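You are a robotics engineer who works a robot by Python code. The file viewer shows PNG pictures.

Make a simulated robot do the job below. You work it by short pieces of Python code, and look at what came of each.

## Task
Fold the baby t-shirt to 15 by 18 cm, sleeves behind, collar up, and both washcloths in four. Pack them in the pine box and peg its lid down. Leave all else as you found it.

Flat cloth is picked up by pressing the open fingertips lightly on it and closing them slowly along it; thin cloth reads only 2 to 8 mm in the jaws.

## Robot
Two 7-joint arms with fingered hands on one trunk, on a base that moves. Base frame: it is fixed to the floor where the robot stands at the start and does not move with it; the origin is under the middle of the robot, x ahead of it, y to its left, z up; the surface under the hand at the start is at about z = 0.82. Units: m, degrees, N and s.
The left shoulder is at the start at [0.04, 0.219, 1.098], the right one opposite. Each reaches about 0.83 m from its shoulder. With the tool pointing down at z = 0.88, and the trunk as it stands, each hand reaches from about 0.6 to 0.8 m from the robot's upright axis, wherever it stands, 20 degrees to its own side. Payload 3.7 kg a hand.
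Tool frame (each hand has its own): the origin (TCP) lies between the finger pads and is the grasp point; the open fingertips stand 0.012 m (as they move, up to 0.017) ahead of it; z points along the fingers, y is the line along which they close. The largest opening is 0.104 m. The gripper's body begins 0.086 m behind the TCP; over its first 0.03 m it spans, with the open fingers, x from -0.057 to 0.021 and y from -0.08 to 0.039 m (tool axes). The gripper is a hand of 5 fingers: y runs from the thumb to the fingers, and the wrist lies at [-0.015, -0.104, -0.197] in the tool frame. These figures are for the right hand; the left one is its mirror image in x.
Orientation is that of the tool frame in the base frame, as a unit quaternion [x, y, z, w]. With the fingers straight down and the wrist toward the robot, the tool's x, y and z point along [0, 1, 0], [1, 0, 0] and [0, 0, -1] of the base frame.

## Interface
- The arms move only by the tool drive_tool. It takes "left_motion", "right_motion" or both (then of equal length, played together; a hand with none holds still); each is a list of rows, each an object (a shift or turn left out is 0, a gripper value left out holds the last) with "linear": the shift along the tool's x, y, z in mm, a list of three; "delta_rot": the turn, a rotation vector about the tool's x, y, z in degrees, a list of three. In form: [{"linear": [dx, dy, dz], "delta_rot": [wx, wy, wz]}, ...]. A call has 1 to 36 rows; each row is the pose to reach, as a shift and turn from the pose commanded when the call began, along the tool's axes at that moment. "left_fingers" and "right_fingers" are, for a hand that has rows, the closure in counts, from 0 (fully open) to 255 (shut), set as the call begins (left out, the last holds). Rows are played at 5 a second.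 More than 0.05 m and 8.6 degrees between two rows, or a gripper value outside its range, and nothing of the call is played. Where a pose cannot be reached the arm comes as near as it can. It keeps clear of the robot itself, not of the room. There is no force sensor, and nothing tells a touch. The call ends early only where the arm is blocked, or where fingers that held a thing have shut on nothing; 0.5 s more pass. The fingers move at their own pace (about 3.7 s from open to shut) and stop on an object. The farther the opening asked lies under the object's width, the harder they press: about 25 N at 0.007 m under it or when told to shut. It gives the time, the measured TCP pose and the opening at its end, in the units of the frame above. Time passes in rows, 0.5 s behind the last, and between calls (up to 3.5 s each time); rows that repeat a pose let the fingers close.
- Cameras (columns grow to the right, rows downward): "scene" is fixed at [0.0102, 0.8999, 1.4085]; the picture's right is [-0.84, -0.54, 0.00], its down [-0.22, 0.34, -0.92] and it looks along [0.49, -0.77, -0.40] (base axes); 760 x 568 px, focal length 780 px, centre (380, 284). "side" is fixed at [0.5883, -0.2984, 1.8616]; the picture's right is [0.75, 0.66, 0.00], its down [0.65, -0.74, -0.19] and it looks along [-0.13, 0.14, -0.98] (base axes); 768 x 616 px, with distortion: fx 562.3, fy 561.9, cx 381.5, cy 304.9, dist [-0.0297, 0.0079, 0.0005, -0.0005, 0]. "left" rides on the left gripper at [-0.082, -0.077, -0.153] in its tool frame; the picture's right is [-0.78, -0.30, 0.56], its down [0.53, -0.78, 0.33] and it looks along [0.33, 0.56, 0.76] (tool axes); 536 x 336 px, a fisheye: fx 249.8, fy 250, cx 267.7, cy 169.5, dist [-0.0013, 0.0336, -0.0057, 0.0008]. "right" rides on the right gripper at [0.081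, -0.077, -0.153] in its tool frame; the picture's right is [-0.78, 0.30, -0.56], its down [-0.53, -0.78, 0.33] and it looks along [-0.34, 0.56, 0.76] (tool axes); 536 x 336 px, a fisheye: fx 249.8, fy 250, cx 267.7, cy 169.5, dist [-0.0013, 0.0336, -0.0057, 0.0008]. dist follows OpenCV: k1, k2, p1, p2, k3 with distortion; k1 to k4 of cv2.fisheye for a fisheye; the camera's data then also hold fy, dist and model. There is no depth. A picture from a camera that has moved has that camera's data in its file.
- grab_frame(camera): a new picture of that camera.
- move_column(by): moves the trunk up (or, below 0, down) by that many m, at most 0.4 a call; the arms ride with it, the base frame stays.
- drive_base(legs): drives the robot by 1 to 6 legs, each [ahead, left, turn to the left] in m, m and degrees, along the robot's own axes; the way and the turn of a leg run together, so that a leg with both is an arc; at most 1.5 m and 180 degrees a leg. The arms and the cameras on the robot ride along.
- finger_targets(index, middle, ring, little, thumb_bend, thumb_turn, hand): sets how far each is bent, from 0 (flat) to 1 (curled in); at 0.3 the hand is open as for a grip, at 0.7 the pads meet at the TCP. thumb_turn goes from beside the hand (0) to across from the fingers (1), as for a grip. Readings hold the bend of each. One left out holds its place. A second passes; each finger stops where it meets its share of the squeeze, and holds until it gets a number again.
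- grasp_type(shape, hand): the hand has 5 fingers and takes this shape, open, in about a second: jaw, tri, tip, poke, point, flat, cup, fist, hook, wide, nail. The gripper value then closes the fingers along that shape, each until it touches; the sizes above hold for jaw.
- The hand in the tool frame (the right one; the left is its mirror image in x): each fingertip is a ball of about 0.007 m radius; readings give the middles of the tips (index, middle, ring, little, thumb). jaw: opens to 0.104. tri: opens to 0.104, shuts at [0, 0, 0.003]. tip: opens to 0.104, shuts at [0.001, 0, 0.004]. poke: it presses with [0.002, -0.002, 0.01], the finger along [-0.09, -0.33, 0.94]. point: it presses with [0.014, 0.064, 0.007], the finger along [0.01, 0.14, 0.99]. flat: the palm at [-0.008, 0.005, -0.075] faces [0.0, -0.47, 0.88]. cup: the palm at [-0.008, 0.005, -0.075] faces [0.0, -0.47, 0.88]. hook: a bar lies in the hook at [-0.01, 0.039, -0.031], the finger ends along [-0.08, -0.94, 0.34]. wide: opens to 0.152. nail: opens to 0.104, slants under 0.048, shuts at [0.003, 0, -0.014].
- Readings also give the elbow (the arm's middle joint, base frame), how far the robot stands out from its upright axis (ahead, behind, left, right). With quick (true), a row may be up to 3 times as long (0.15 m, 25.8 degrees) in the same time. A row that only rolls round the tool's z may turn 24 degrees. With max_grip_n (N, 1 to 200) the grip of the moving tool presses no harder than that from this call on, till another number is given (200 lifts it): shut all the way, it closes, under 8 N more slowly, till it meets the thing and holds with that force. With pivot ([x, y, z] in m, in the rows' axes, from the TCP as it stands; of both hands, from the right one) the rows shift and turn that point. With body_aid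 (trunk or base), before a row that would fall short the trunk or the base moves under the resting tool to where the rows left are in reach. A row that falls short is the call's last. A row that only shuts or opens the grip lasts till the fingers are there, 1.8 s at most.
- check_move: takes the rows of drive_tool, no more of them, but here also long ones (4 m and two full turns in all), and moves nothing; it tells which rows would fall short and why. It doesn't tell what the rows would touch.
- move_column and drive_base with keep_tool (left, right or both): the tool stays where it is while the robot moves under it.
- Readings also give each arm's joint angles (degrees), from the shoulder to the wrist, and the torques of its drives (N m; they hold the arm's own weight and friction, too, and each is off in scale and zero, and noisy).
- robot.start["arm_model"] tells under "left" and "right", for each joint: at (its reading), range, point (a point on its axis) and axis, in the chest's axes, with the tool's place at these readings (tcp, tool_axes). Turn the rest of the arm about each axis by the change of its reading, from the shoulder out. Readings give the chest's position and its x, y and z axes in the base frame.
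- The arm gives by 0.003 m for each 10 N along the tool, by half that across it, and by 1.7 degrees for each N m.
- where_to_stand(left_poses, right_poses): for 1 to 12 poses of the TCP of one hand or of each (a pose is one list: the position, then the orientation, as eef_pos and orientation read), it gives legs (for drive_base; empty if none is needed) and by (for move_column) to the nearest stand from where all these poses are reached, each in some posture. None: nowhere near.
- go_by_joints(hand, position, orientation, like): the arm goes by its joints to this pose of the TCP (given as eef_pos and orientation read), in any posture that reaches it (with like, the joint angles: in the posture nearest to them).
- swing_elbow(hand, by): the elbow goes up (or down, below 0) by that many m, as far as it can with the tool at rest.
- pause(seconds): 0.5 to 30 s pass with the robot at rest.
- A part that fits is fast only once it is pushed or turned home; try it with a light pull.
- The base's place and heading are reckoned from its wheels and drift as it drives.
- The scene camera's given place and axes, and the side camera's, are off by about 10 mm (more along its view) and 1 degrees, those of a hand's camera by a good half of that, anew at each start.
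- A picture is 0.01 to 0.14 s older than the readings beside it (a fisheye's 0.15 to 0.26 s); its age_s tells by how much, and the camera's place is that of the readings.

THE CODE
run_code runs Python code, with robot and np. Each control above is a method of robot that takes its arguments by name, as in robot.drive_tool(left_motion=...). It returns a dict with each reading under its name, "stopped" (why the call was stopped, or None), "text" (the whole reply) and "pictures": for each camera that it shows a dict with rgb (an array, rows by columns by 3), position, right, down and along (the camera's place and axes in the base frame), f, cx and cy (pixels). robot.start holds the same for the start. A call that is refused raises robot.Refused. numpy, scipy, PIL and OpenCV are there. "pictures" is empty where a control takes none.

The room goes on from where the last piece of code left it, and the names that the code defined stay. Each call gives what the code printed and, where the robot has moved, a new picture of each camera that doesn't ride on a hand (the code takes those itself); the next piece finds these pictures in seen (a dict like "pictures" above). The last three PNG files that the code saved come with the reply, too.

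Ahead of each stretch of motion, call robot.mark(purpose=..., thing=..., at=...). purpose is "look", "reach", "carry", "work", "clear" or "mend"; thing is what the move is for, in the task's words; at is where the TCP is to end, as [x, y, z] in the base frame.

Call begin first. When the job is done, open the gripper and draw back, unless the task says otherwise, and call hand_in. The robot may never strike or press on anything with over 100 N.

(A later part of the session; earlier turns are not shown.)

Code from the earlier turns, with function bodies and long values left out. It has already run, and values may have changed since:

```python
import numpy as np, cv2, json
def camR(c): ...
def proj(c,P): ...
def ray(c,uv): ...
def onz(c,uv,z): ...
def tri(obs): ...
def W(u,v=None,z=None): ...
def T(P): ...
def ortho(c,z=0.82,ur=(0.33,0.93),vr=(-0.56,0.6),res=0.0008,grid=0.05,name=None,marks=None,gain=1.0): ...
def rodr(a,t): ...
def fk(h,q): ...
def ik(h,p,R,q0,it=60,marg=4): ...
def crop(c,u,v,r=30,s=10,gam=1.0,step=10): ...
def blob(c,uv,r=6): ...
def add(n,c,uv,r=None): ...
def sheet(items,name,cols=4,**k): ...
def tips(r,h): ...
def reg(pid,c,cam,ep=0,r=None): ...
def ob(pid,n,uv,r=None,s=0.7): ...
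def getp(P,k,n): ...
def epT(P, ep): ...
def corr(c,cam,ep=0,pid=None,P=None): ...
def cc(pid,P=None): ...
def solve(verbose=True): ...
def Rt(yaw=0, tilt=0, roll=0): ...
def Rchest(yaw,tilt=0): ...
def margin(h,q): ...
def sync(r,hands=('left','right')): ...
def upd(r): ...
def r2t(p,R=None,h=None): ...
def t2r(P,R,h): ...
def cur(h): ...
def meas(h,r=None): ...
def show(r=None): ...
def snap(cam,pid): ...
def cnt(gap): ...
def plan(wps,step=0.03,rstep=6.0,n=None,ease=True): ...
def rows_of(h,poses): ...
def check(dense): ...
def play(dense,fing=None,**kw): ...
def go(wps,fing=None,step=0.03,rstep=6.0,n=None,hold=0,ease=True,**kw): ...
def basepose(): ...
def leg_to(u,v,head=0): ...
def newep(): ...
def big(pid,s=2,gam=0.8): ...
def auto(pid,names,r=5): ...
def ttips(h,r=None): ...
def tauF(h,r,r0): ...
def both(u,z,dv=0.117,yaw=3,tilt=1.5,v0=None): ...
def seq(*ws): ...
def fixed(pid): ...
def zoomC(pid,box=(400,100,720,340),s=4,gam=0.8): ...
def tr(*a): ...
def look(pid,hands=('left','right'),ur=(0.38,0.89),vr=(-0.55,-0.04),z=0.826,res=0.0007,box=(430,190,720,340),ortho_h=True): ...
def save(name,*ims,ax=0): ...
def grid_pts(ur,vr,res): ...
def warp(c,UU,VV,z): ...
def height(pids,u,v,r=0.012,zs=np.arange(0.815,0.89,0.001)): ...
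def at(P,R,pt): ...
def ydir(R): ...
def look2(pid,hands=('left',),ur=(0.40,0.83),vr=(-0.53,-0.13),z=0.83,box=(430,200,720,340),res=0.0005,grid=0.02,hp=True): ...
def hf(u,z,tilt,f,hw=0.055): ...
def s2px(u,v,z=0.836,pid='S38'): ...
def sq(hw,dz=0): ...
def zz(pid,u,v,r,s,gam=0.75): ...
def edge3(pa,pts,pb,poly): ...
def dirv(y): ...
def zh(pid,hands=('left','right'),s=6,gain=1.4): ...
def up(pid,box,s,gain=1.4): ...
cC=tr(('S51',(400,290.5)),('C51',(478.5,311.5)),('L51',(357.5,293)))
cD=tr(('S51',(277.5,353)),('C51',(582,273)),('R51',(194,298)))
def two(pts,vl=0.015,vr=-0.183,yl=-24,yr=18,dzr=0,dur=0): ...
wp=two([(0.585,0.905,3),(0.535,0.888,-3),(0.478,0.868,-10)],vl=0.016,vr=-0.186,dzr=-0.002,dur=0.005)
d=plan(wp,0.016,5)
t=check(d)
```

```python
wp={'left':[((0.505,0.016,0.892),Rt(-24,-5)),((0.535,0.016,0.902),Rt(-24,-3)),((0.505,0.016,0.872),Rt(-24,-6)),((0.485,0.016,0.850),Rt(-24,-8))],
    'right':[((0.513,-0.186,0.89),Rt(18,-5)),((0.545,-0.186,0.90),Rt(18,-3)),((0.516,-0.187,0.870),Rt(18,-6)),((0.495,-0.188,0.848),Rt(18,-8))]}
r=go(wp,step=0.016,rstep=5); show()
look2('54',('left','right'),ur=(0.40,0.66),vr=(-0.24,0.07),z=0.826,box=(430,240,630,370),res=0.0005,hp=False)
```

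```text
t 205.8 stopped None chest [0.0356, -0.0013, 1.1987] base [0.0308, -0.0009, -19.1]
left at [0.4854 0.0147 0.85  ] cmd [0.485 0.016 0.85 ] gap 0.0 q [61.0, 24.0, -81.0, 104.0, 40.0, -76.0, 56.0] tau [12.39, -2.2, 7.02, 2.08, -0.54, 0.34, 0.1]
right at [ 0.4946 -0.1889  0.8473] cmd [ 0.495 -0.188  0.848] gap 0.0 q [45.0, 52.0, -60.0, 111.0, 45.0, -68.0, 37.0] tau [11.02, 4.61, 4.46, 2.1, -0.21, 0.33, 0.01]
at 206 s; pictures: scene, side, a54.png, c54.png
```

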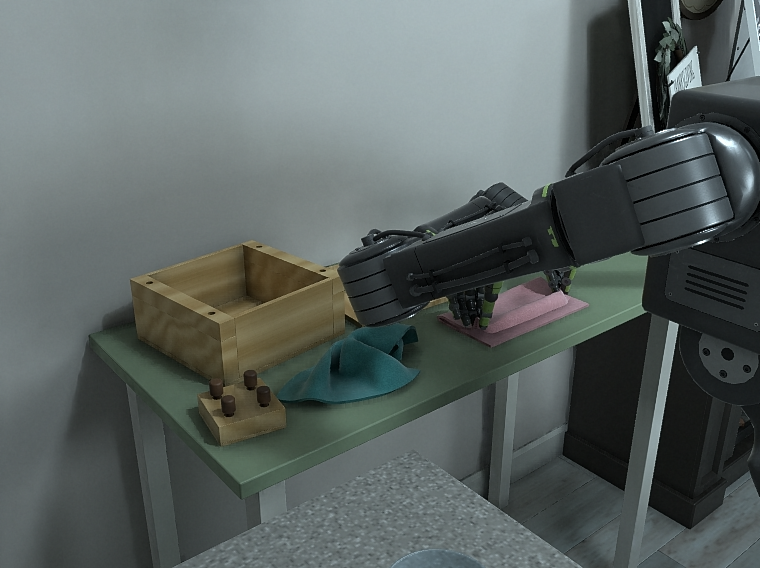

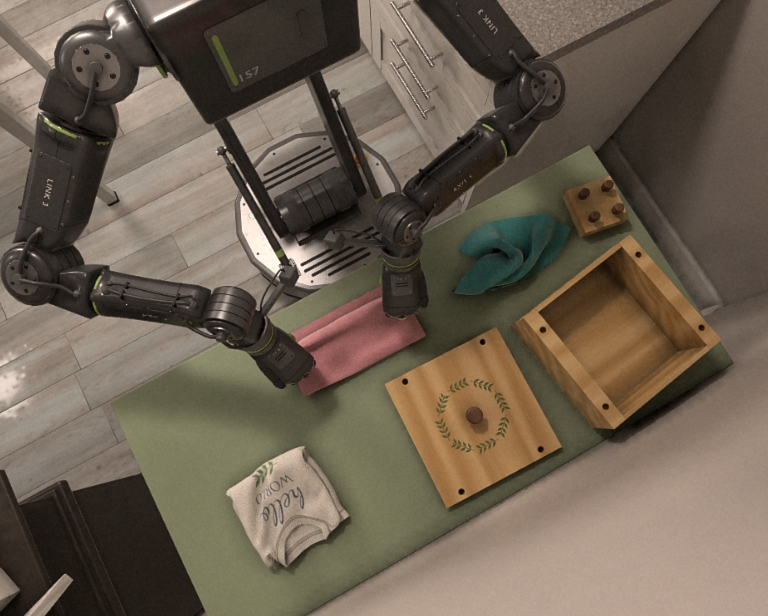

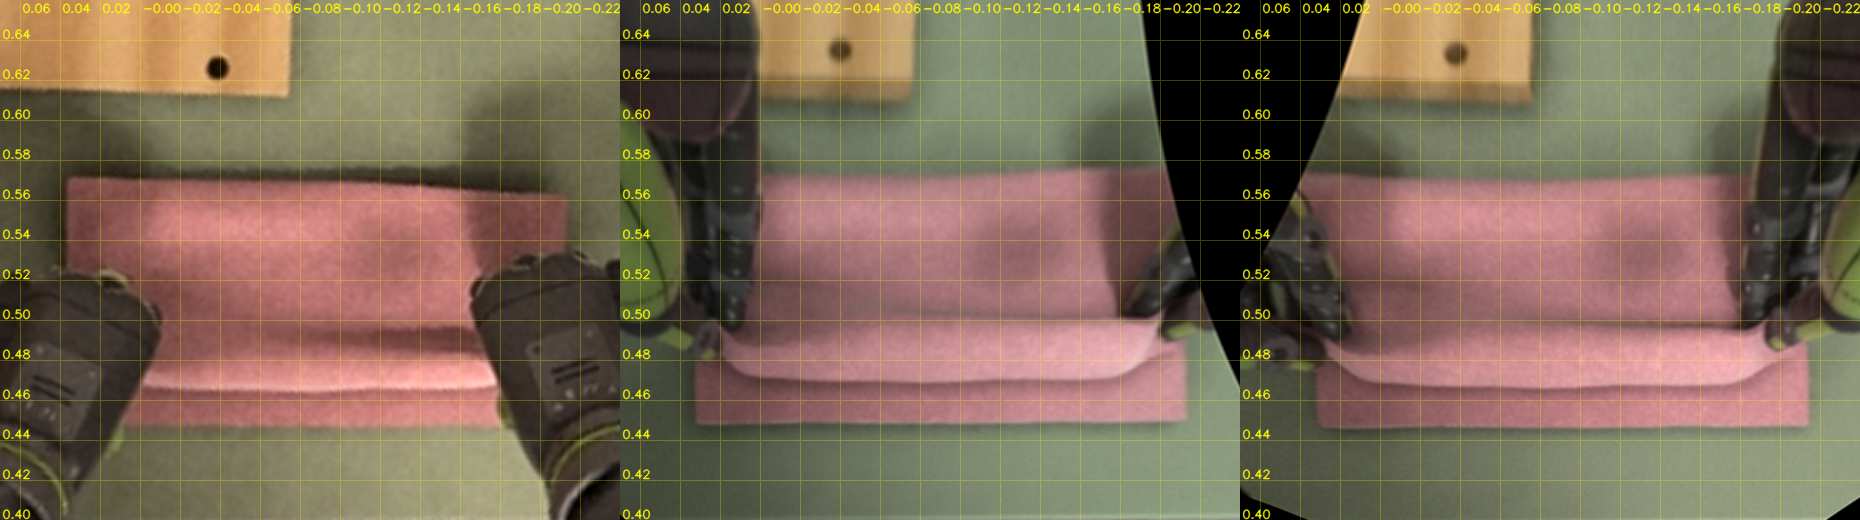

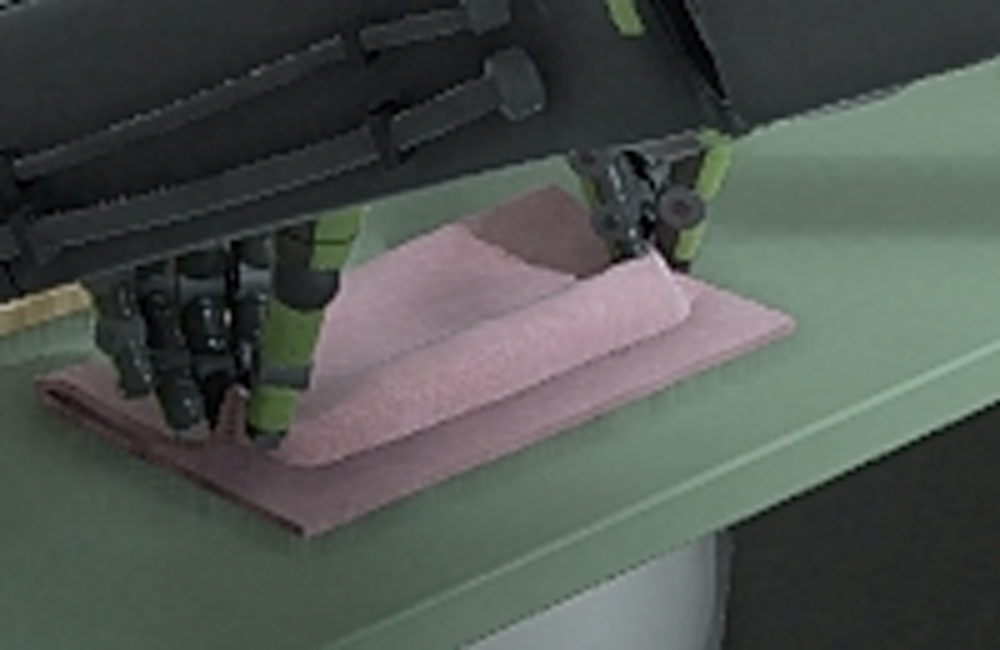

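```python
r=go({'left':[((0.472,0.016,0.842),Rt(-24,-1))],'right':[((0.484,-0.188,0.8395),Rt(18,-1))]},n=3)
robot.mark(purpose='clear',thing='pink washcloth',at=W(0.46,0.03,0.90).tolist())
r=go({'left':[((*(np.array([0.472,0.016])-dirv(-24)*0.012),0.8425),Rt(-24,0))],'right':[((*(np.array([0.484,-0.188])-dirv(18)*0.012),0.840),Rt(18,0))]},fing={'left':cnt(0.04),'right':cnt(0.04)},n=6,ease=False)
r=go({'left':[((0.452,0.026,0.875),Rt(-24,0)),((0.45,0.10,0.95),Rt(-24,5))],'right':[((0.466,-0.193,0.872),Rt(22,0)),((0.48,-0.15,0.92),Rt(48,0))]},step=0.03,rstep=7); show()
look2('55',('left','right'),ur=(0.40,0.66),vr=(-0.24,0.07),z=0.826,box=(430,240,630,370),res=0.0005,hp=False)
```

```text
t 211.6 stopped None chest [0.0354, -0.0007, 1.1983] base [0.0308, -0.0009, -19.1]
left at [0.45   0.0989 0.9502] cmd [0.45 0.1  0.95] gap 0.0405 q [64.0, 46.0, -75.0, 133.0, 38.0, -76.0, 60.0] tau [10.16, -0.18, 6.69, 1.63, -0.76, 0.38, 0.17]
right at [ 0.4803 -0.1516  0.9198] cmd [ 0.48 -0.15  0.92] gap 0.0409 q [51.0, 56.0, -59.0, 117.0, 66.0, -60.0, 7.0] tau [11.26, 3.58, 4.87, 1.0, 0.18, 0.66, -0.04]
at 212 s; pictures: scene, side, a55.png, c55.png
```

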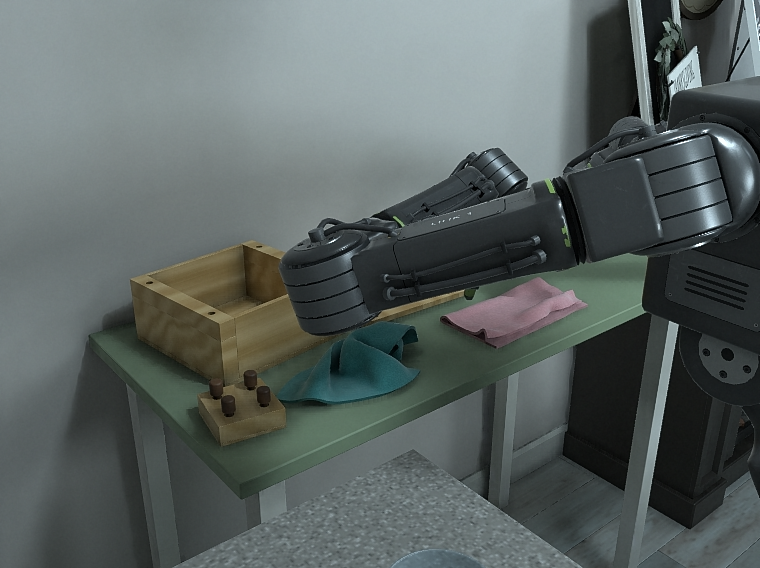

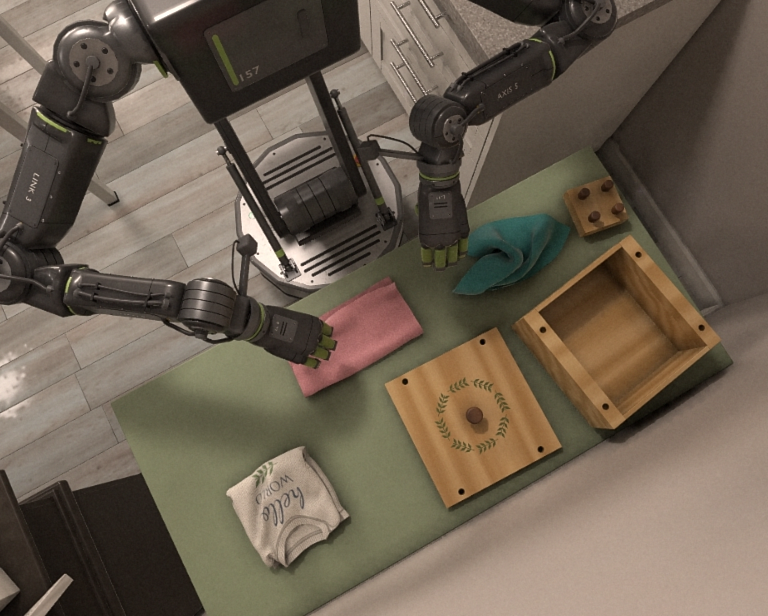

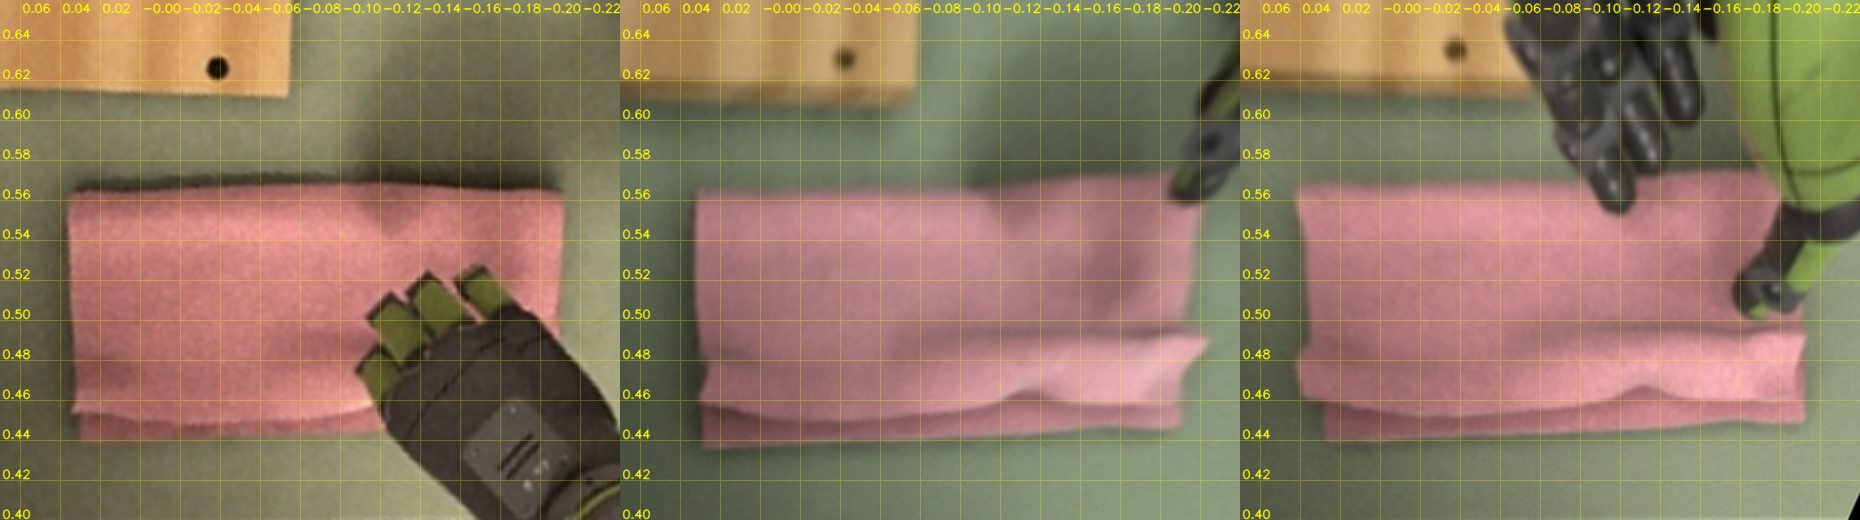

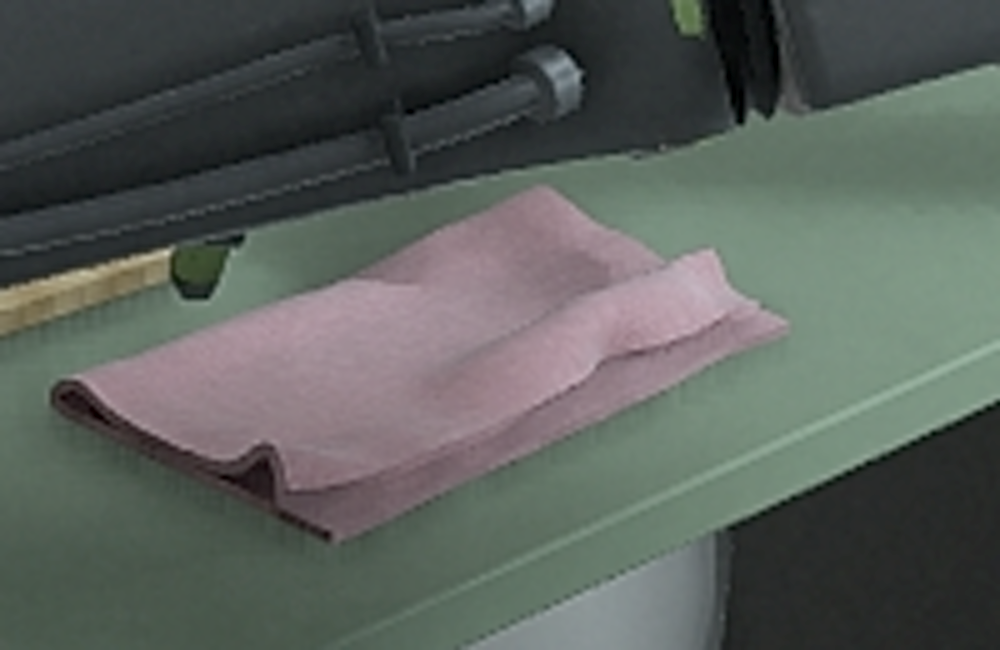

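```python
fp=(-0.011,0.0275,0.004)
wp={'right':[at((0.515,-0.175,0.87),Rt(32,-14),fp),at((0.508,-0.19,0.8375),Rt(25,-18),fp),at((0.48,-0.19,0.837),Rt(25,-18),fp),at((0.452,-0.19,0.8375),Rt(25,-18),fp),at((0.44,-0.18,0.87),Rt(32,-14),fp),((0.48,-0.08,0.90),Rt(62,-4))]}
d=plan(wp,0.018,7); t=check(d); print(len(d['right']),t[:100])
robot.mark(purpose='work',thing='pink washcloth',at=W(0.43,-0.19,0.845).tolist())
r=play(d,fing={'right':cnt(0.04)}); show()
look2('56',('left','right'),ur=(0.40,0.66),vr=(-0.24,0.07),z=0.826,box=(430,240,630,370),res=0.0005,hp=False)
```

```text
20 every row is in reach
right fingertips at the last pose, as now bent (base frame): [[0.441, -0.208, 
t 216.2 stopped None chest [0.0358, -0.0003, 1.1985] base [0.0308, -0.0009, -19.1]
left at [0.4498 0.0992 0.9502] cmd [0.45 0.1  0.95] gap 0.0405 q [64.0, 46.0, -75.0, 133.0, 38.0, -76.0, 60.0] tau [10.08, 0.8, 6.87, 1.72, -0.73, 0.43, 0.12]
right at [ 0.4802 -0.0807  0.9   ] cmd [ 0.48 -0.08  0.9 ] gap 0.0409 q [56.0, 42.0, -64.0, 109.0, 68.0, -66.0, -3.0] tau [12.78, 2.07, 5.08, 1.95, 0.19, 0.7, 0.0]
at 216 s; pictures: scene, side, a56.png, c56.png
```

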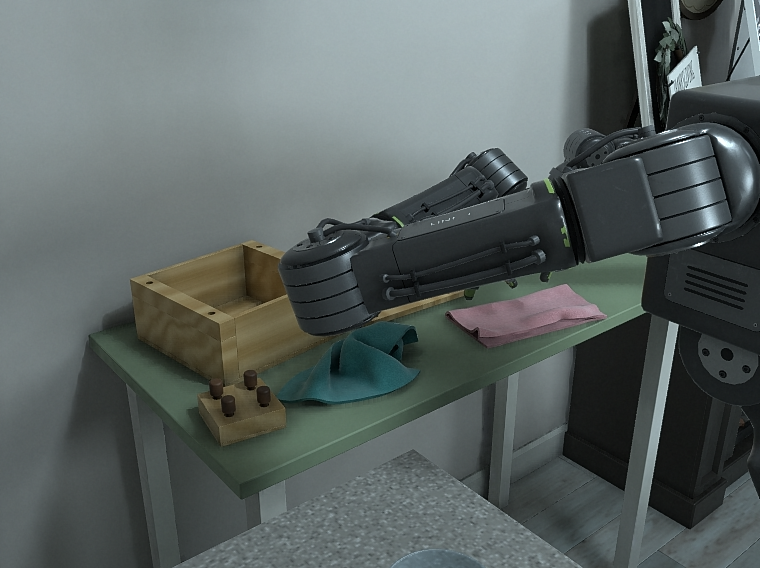

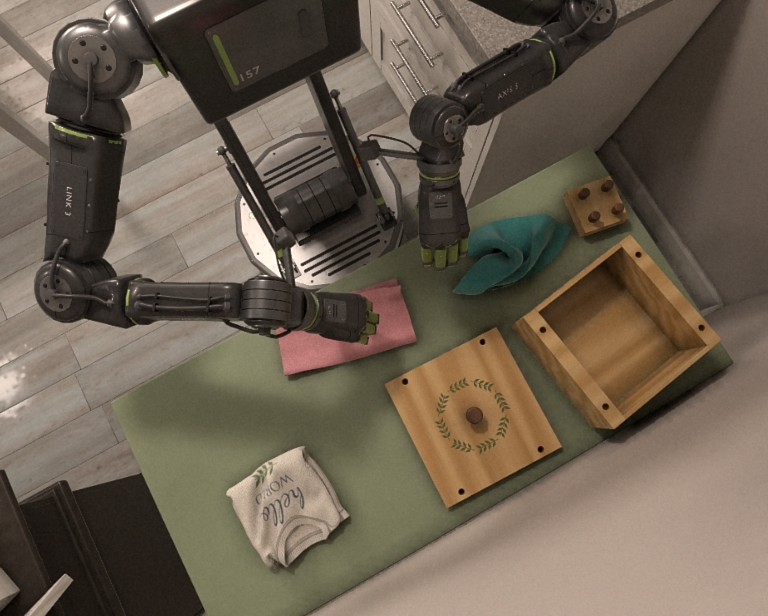

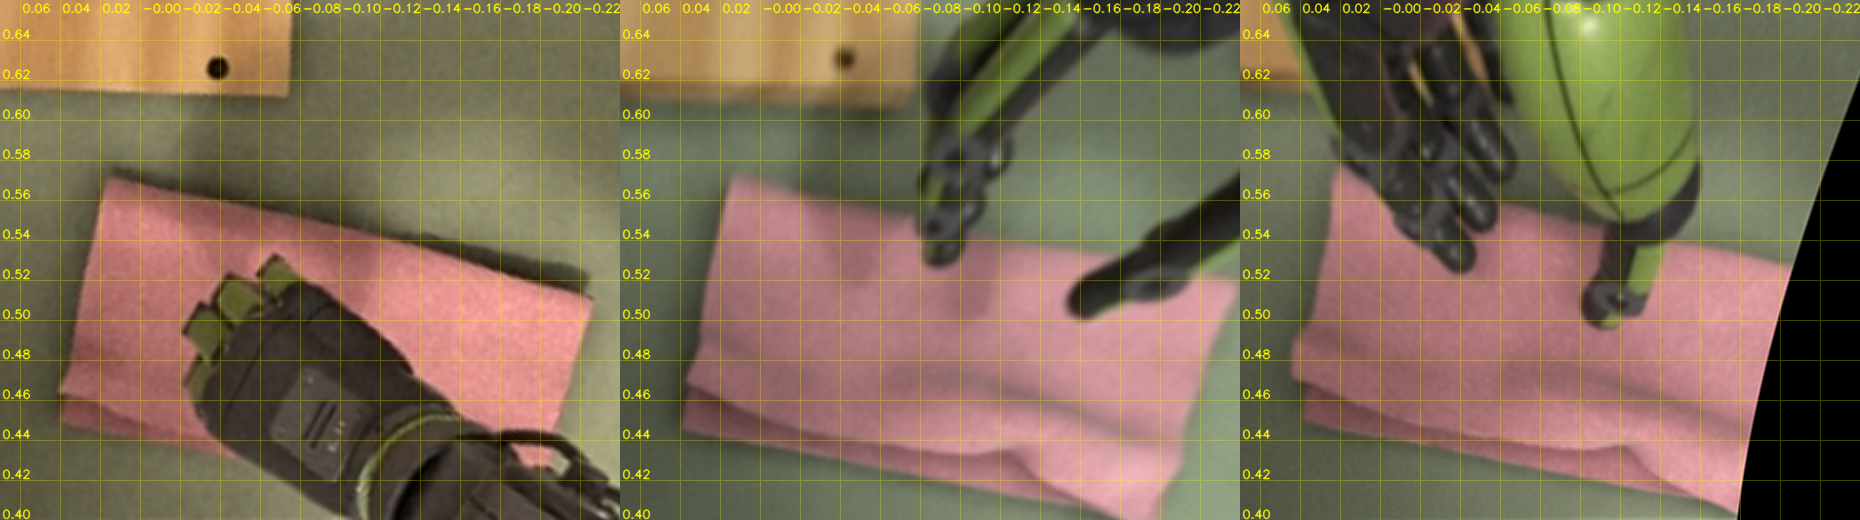

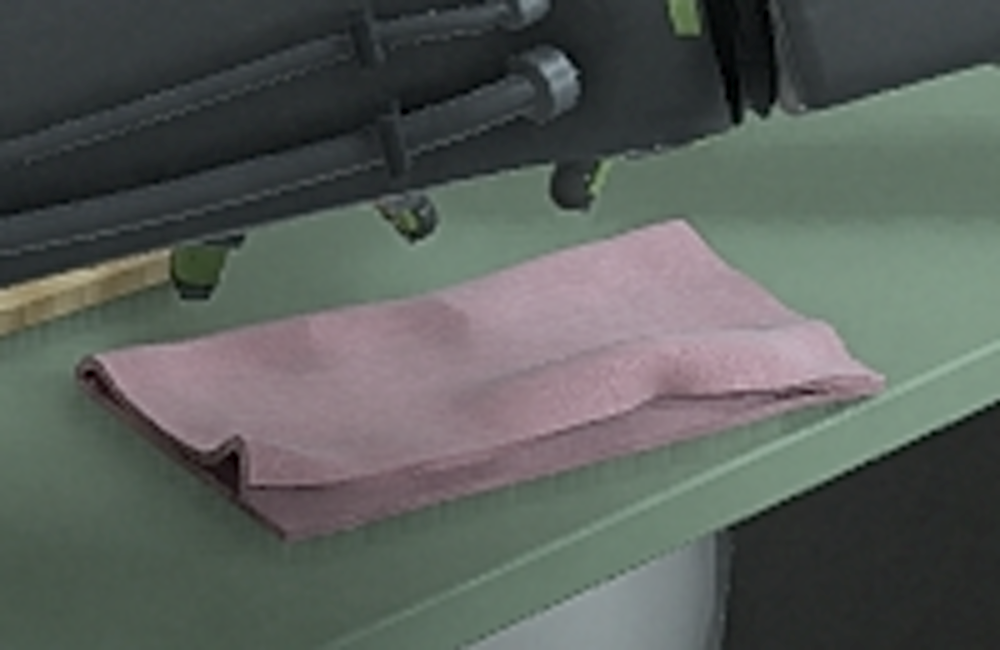

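```python
yw=77.5; em=np.array([0.5115,0.0275]); g=em-dirv(yw)*(0.004+0.0245)
wp={'right':[((g[0]-0.003,g[1]-0.012,0.868),Rt(yw-2,0)),((*g,0.835),Rt(yw,0))],'left':[((0.46,0.17,0.965),Rt(-30,5)),((0.465,0.20,0.97),Rt(-33,5))]}
d=plan(wp,0.02,6); t=check(d); print(len(d['right']),t[:100])
robot.mark(purpose='reach',thing='pink washcloth',at=W(*g,0.835).tolist())
r=play(d,fing={'right':cnt(0.034)}); show(); print(ttips('right'))
look2('57',('left','right'),ur=(0.38,0.62),vr=(-0.24,0.07),z=0.826,box=(430,240,630,370),res=0.0005,hp=False)
```

```text
8 every row is in reach
left fingertips at the last pose, as now bent (base frame): [[0.512, 0.013, 0.
t 218.7 stopped None chest [0.0352, 0.0009, 1.1981] base [0.0307, -0.0009, -19.1]
left at [0.4649 0.1996 0.9705] cmd [0.465 0.2   0.97 ] gap 0.0405 q [65.0, 68.0, -70.0, 129.0, 60.0, -56.0, 32.0] tau [8.52, 1.3, 7.21, 1.11, -0.51, 0.61, 0.19]
right at [ 0.5064 -0.0004  0.8374] cmd [ 0.5053 -0.0003  0.835 ] gap 0.0336 q [54.0, 27.0, -69.0, 89.0, 74.0, -58.0, -27.0] tau [12.29, -0.02, 2.83, 1.3, 0.3, 0.43, -0.13]
[[ 0.5054  0.0229  0.8335]
 [ 0.5226  0.0198  0.8337]
 [ 0.5378  0.017   0.8378]
 [ 0.5534  0.0174  0.8495]
 [ 0.5011 -0.0246  0.8345]]
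at 219 s; pictures: scene, side, a57.png, c57.png
```

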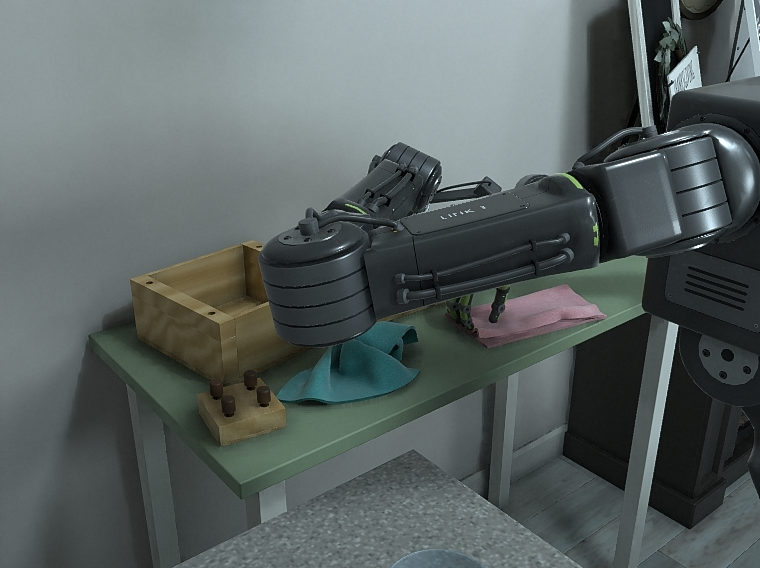

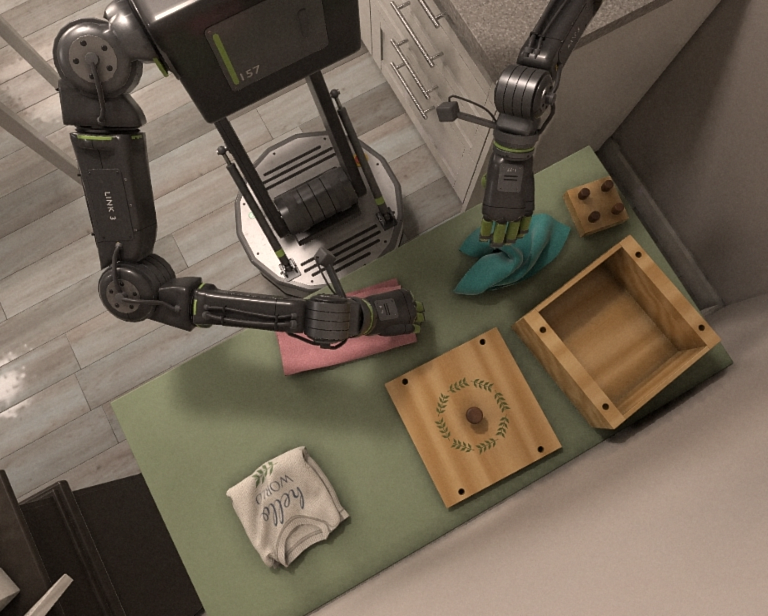

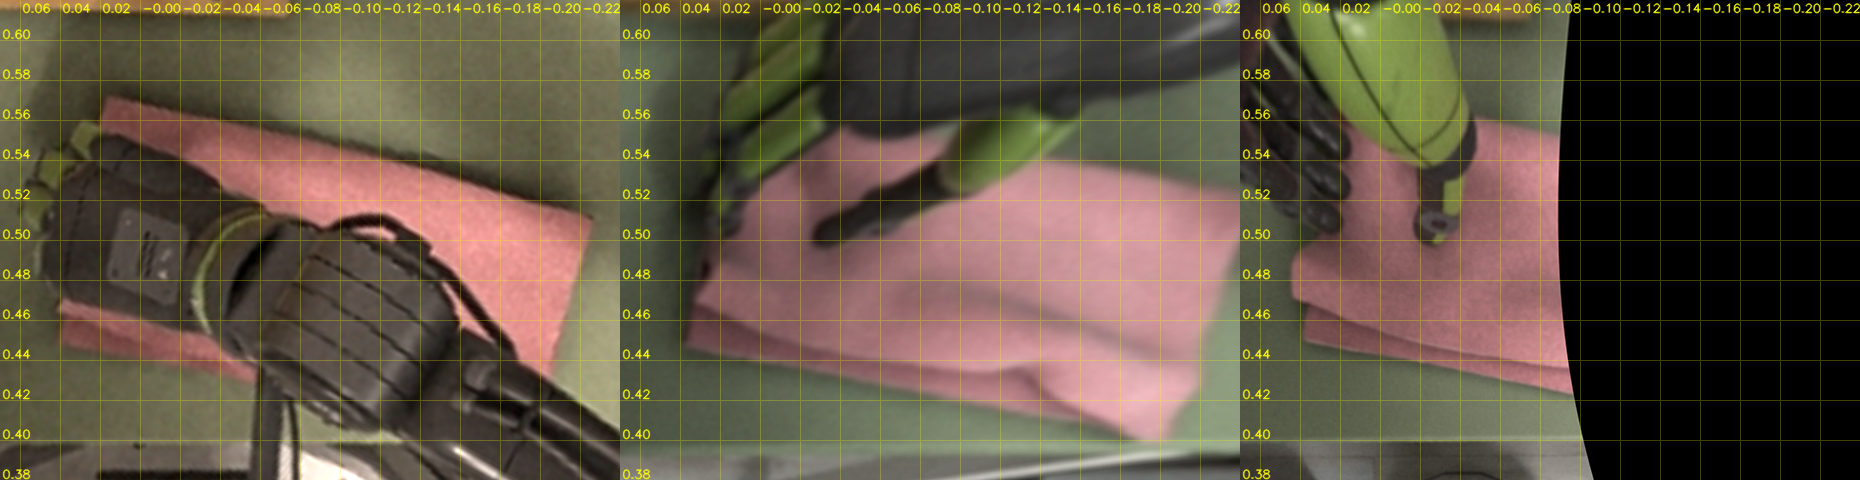

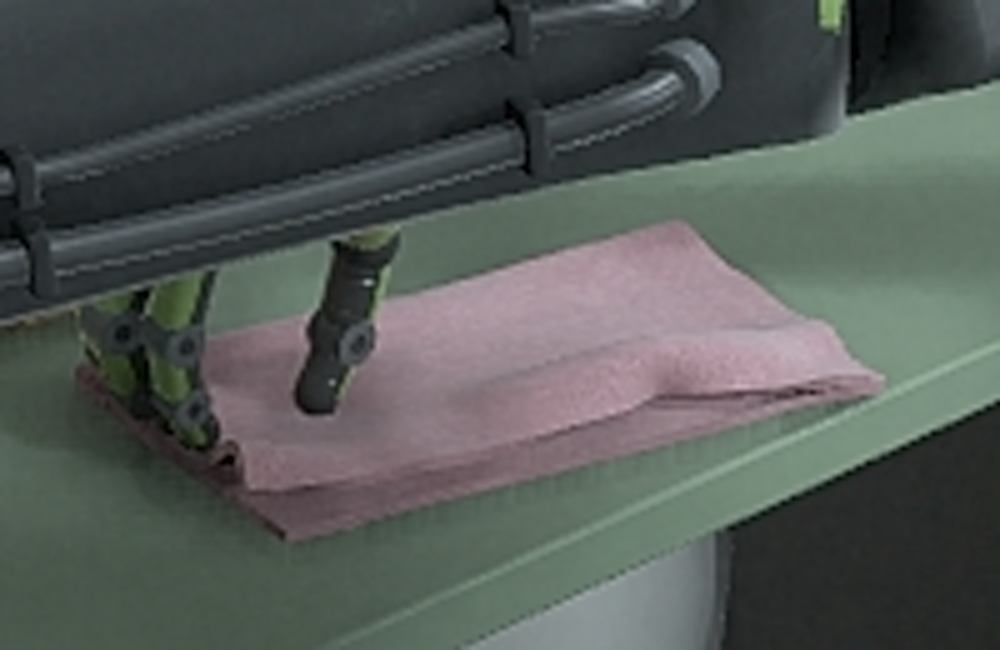

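```python
robot.mark(purpose='work',thing='pink washcloth',at=W(0.465,-0.18,0.85).tolist())
g2=g-dirv(yw)*0.013
d={'right':[(np.r_[g,0.8335],Rt(yw,2))]+[(np.r_[g+(g2-g)*k/5,0.8335],Rt(yw,2)) for k in range(1,6)]}
d['right']+=[d['right'][-1]]*2
r=play(d,fing={'right':255}); show()
snap('right','R58a'); snap('scene','C58a')
r=go({'right':[((*(g2-dirv(yw)*0.004),0.855),Rt(yw,2)),((*(g2-dirv(yw)*0.02),0.878),Rt(yw,3))]},n=4); show()
fixed('58'); snap('right','R58'); snap('left','L58')
save('c58.png',zoomC('58a',(430,260,630,370),5),zoomC('58',(430,260,630,370),5))
save('h58.png',up('R58a',(186,140,346,290),6),up('R58',(186,140,346,290),6),ax=1)
```

```text
t 220.8 stopped None chest [0.0352, 0.0013, 1.1981] base [0.0308, -0.0008, -19.1]
left at [0.4644 0.1991 0.9702] cmd [0.465 0.2   0.97 ] gap 0.0405 q [65.0, 68.0, -70.0, 129.0, 60.0, -56.0, 32.0] tau [8.67, 1.95, 7.38, 0.87, -0.4, 0.75, 0.15]
right at [ 0.504  -0.011   0.8385] cmd [ 0.5025 -0.013   0.8335] gap 0.0 q [53.0, 30.0, -67.0, 90.0, 76.0, -56.0, -29.0] tau [10.06, 2.06, 1.33, 0.29, 0.0, -0.4, -0.18]
t 222.6 stopped None chest [0.036, 0.0007, 1.1982] base [0.0308, -0.0009, -19.1]
left at [0.4649 0.1992 0.9701] cmd [0.465 0.2   0.97 ] gap 0.0405 q [65.0, 68.0, -70.0, 129.0, 60.0, -56.0, 32.0] tau [8.52, 1.92, 7.38, 1.21, -0.46, 0.66, 0.16]
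right at [ 0.4991 -0.0333  0.8775] cmd [ 0.4982 -0.0325  0.878 ] gap 0.0 q [54.0, 35.0, -65.0, 96.0, 79.0, -60.0, -27.0] tau [14.6, 0.43, 5.08, 1.82, 0.69, 0.59, -0.1]
at 223 s; pictures: scene, side, c58.png, h58.png
```

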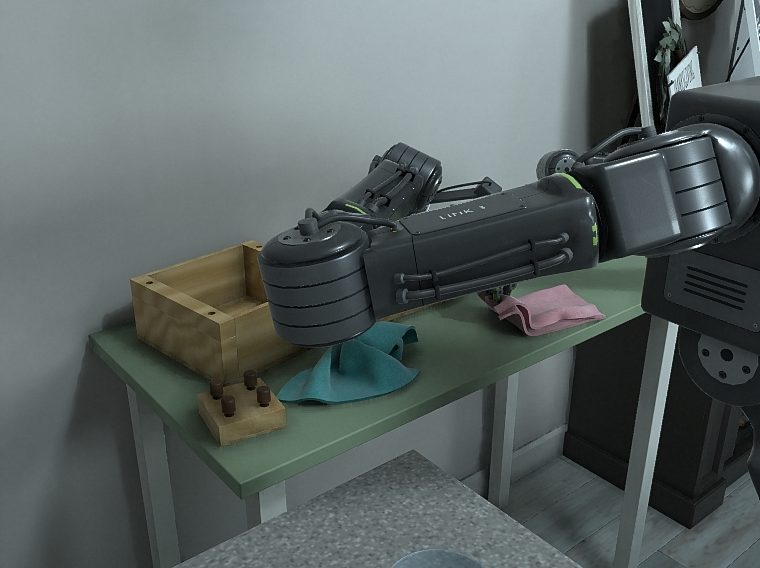

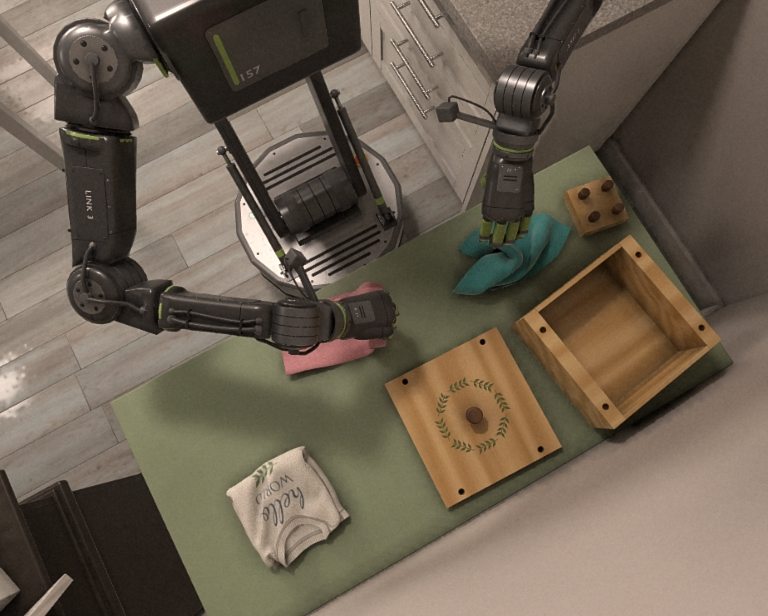

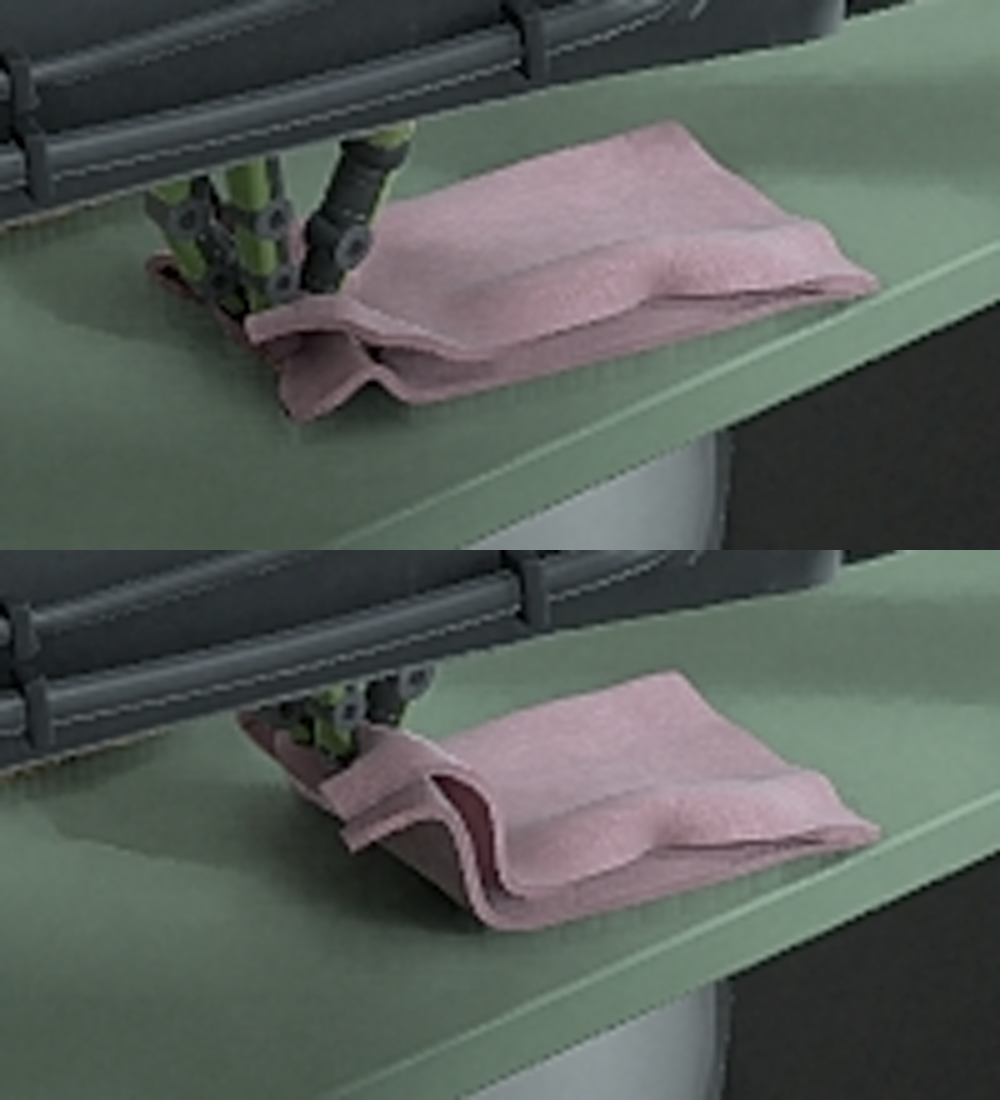

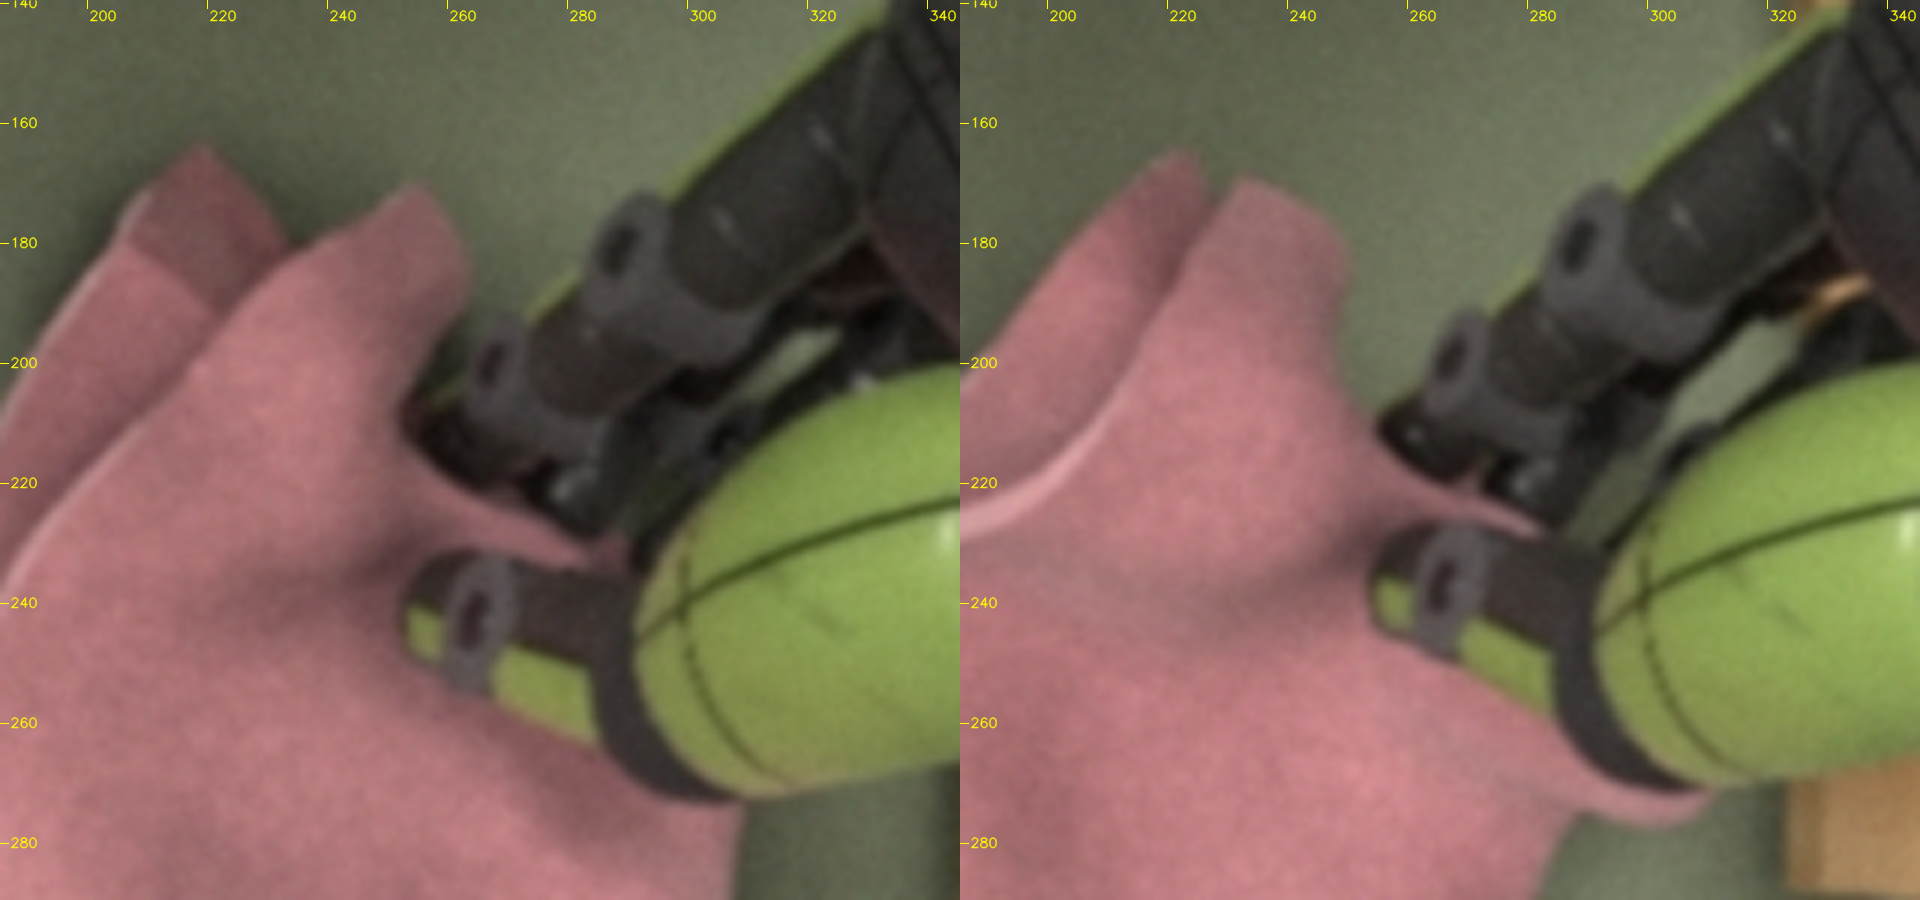

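```python
yw=82
wp={'right':[((0.505,-0.065,0.96),Rt(79,4)),((0.52,-0.085,1.03),Rt(81,6)),((0.527,-0.08,1.072),Rt(yw,8))]}
d=plan(wp,0.025,6); t=check(d); print(len(d['right']),t[:100])
robot.mark(purpose='work',thing='pink washcloth',at=W(0.527,-0.08,1.072).tolist())
r=play(d); show()
fixed('59'); snap('right','R59'); snap('left','L59')
save('h59.png',big('L59'),big('R59')); save('c59.png',zoomC('59',(400,130,620,350),5))
```

```text
11 every row is in reach
right fingertips at the last pose, as now bent (base frame): [[0.466, -0.238, 
t 225.3 stopped None chest [0.0362, 0.0004, 1.1983] base [0.0308, -0.0009, -19.1]
left at [0.465 0.199 0.97 ] cmd [0.465 0.2   0.97 ] gap 0.0405 q [65.0, 68.0, -70.0, 129.0, 60.0, -56.0, 32.0] tau [8.66, 2.51, 7.29, 0.93, -0.4, 0.69, 0.15]
right at [ 0.5276 -0.0816  1.0724] cmd [ 0.527 -0.08   1.072] gap 0.0 q [72.0, 38.0, -52.0, 93.0, 100.0, -78.0, -32.0] tau [16.06, 0.76, 5.02, 0.48, 0.66, 0.68, -0.03]
at 226 s; pictures: scene, side, h59.png, c59.png
```

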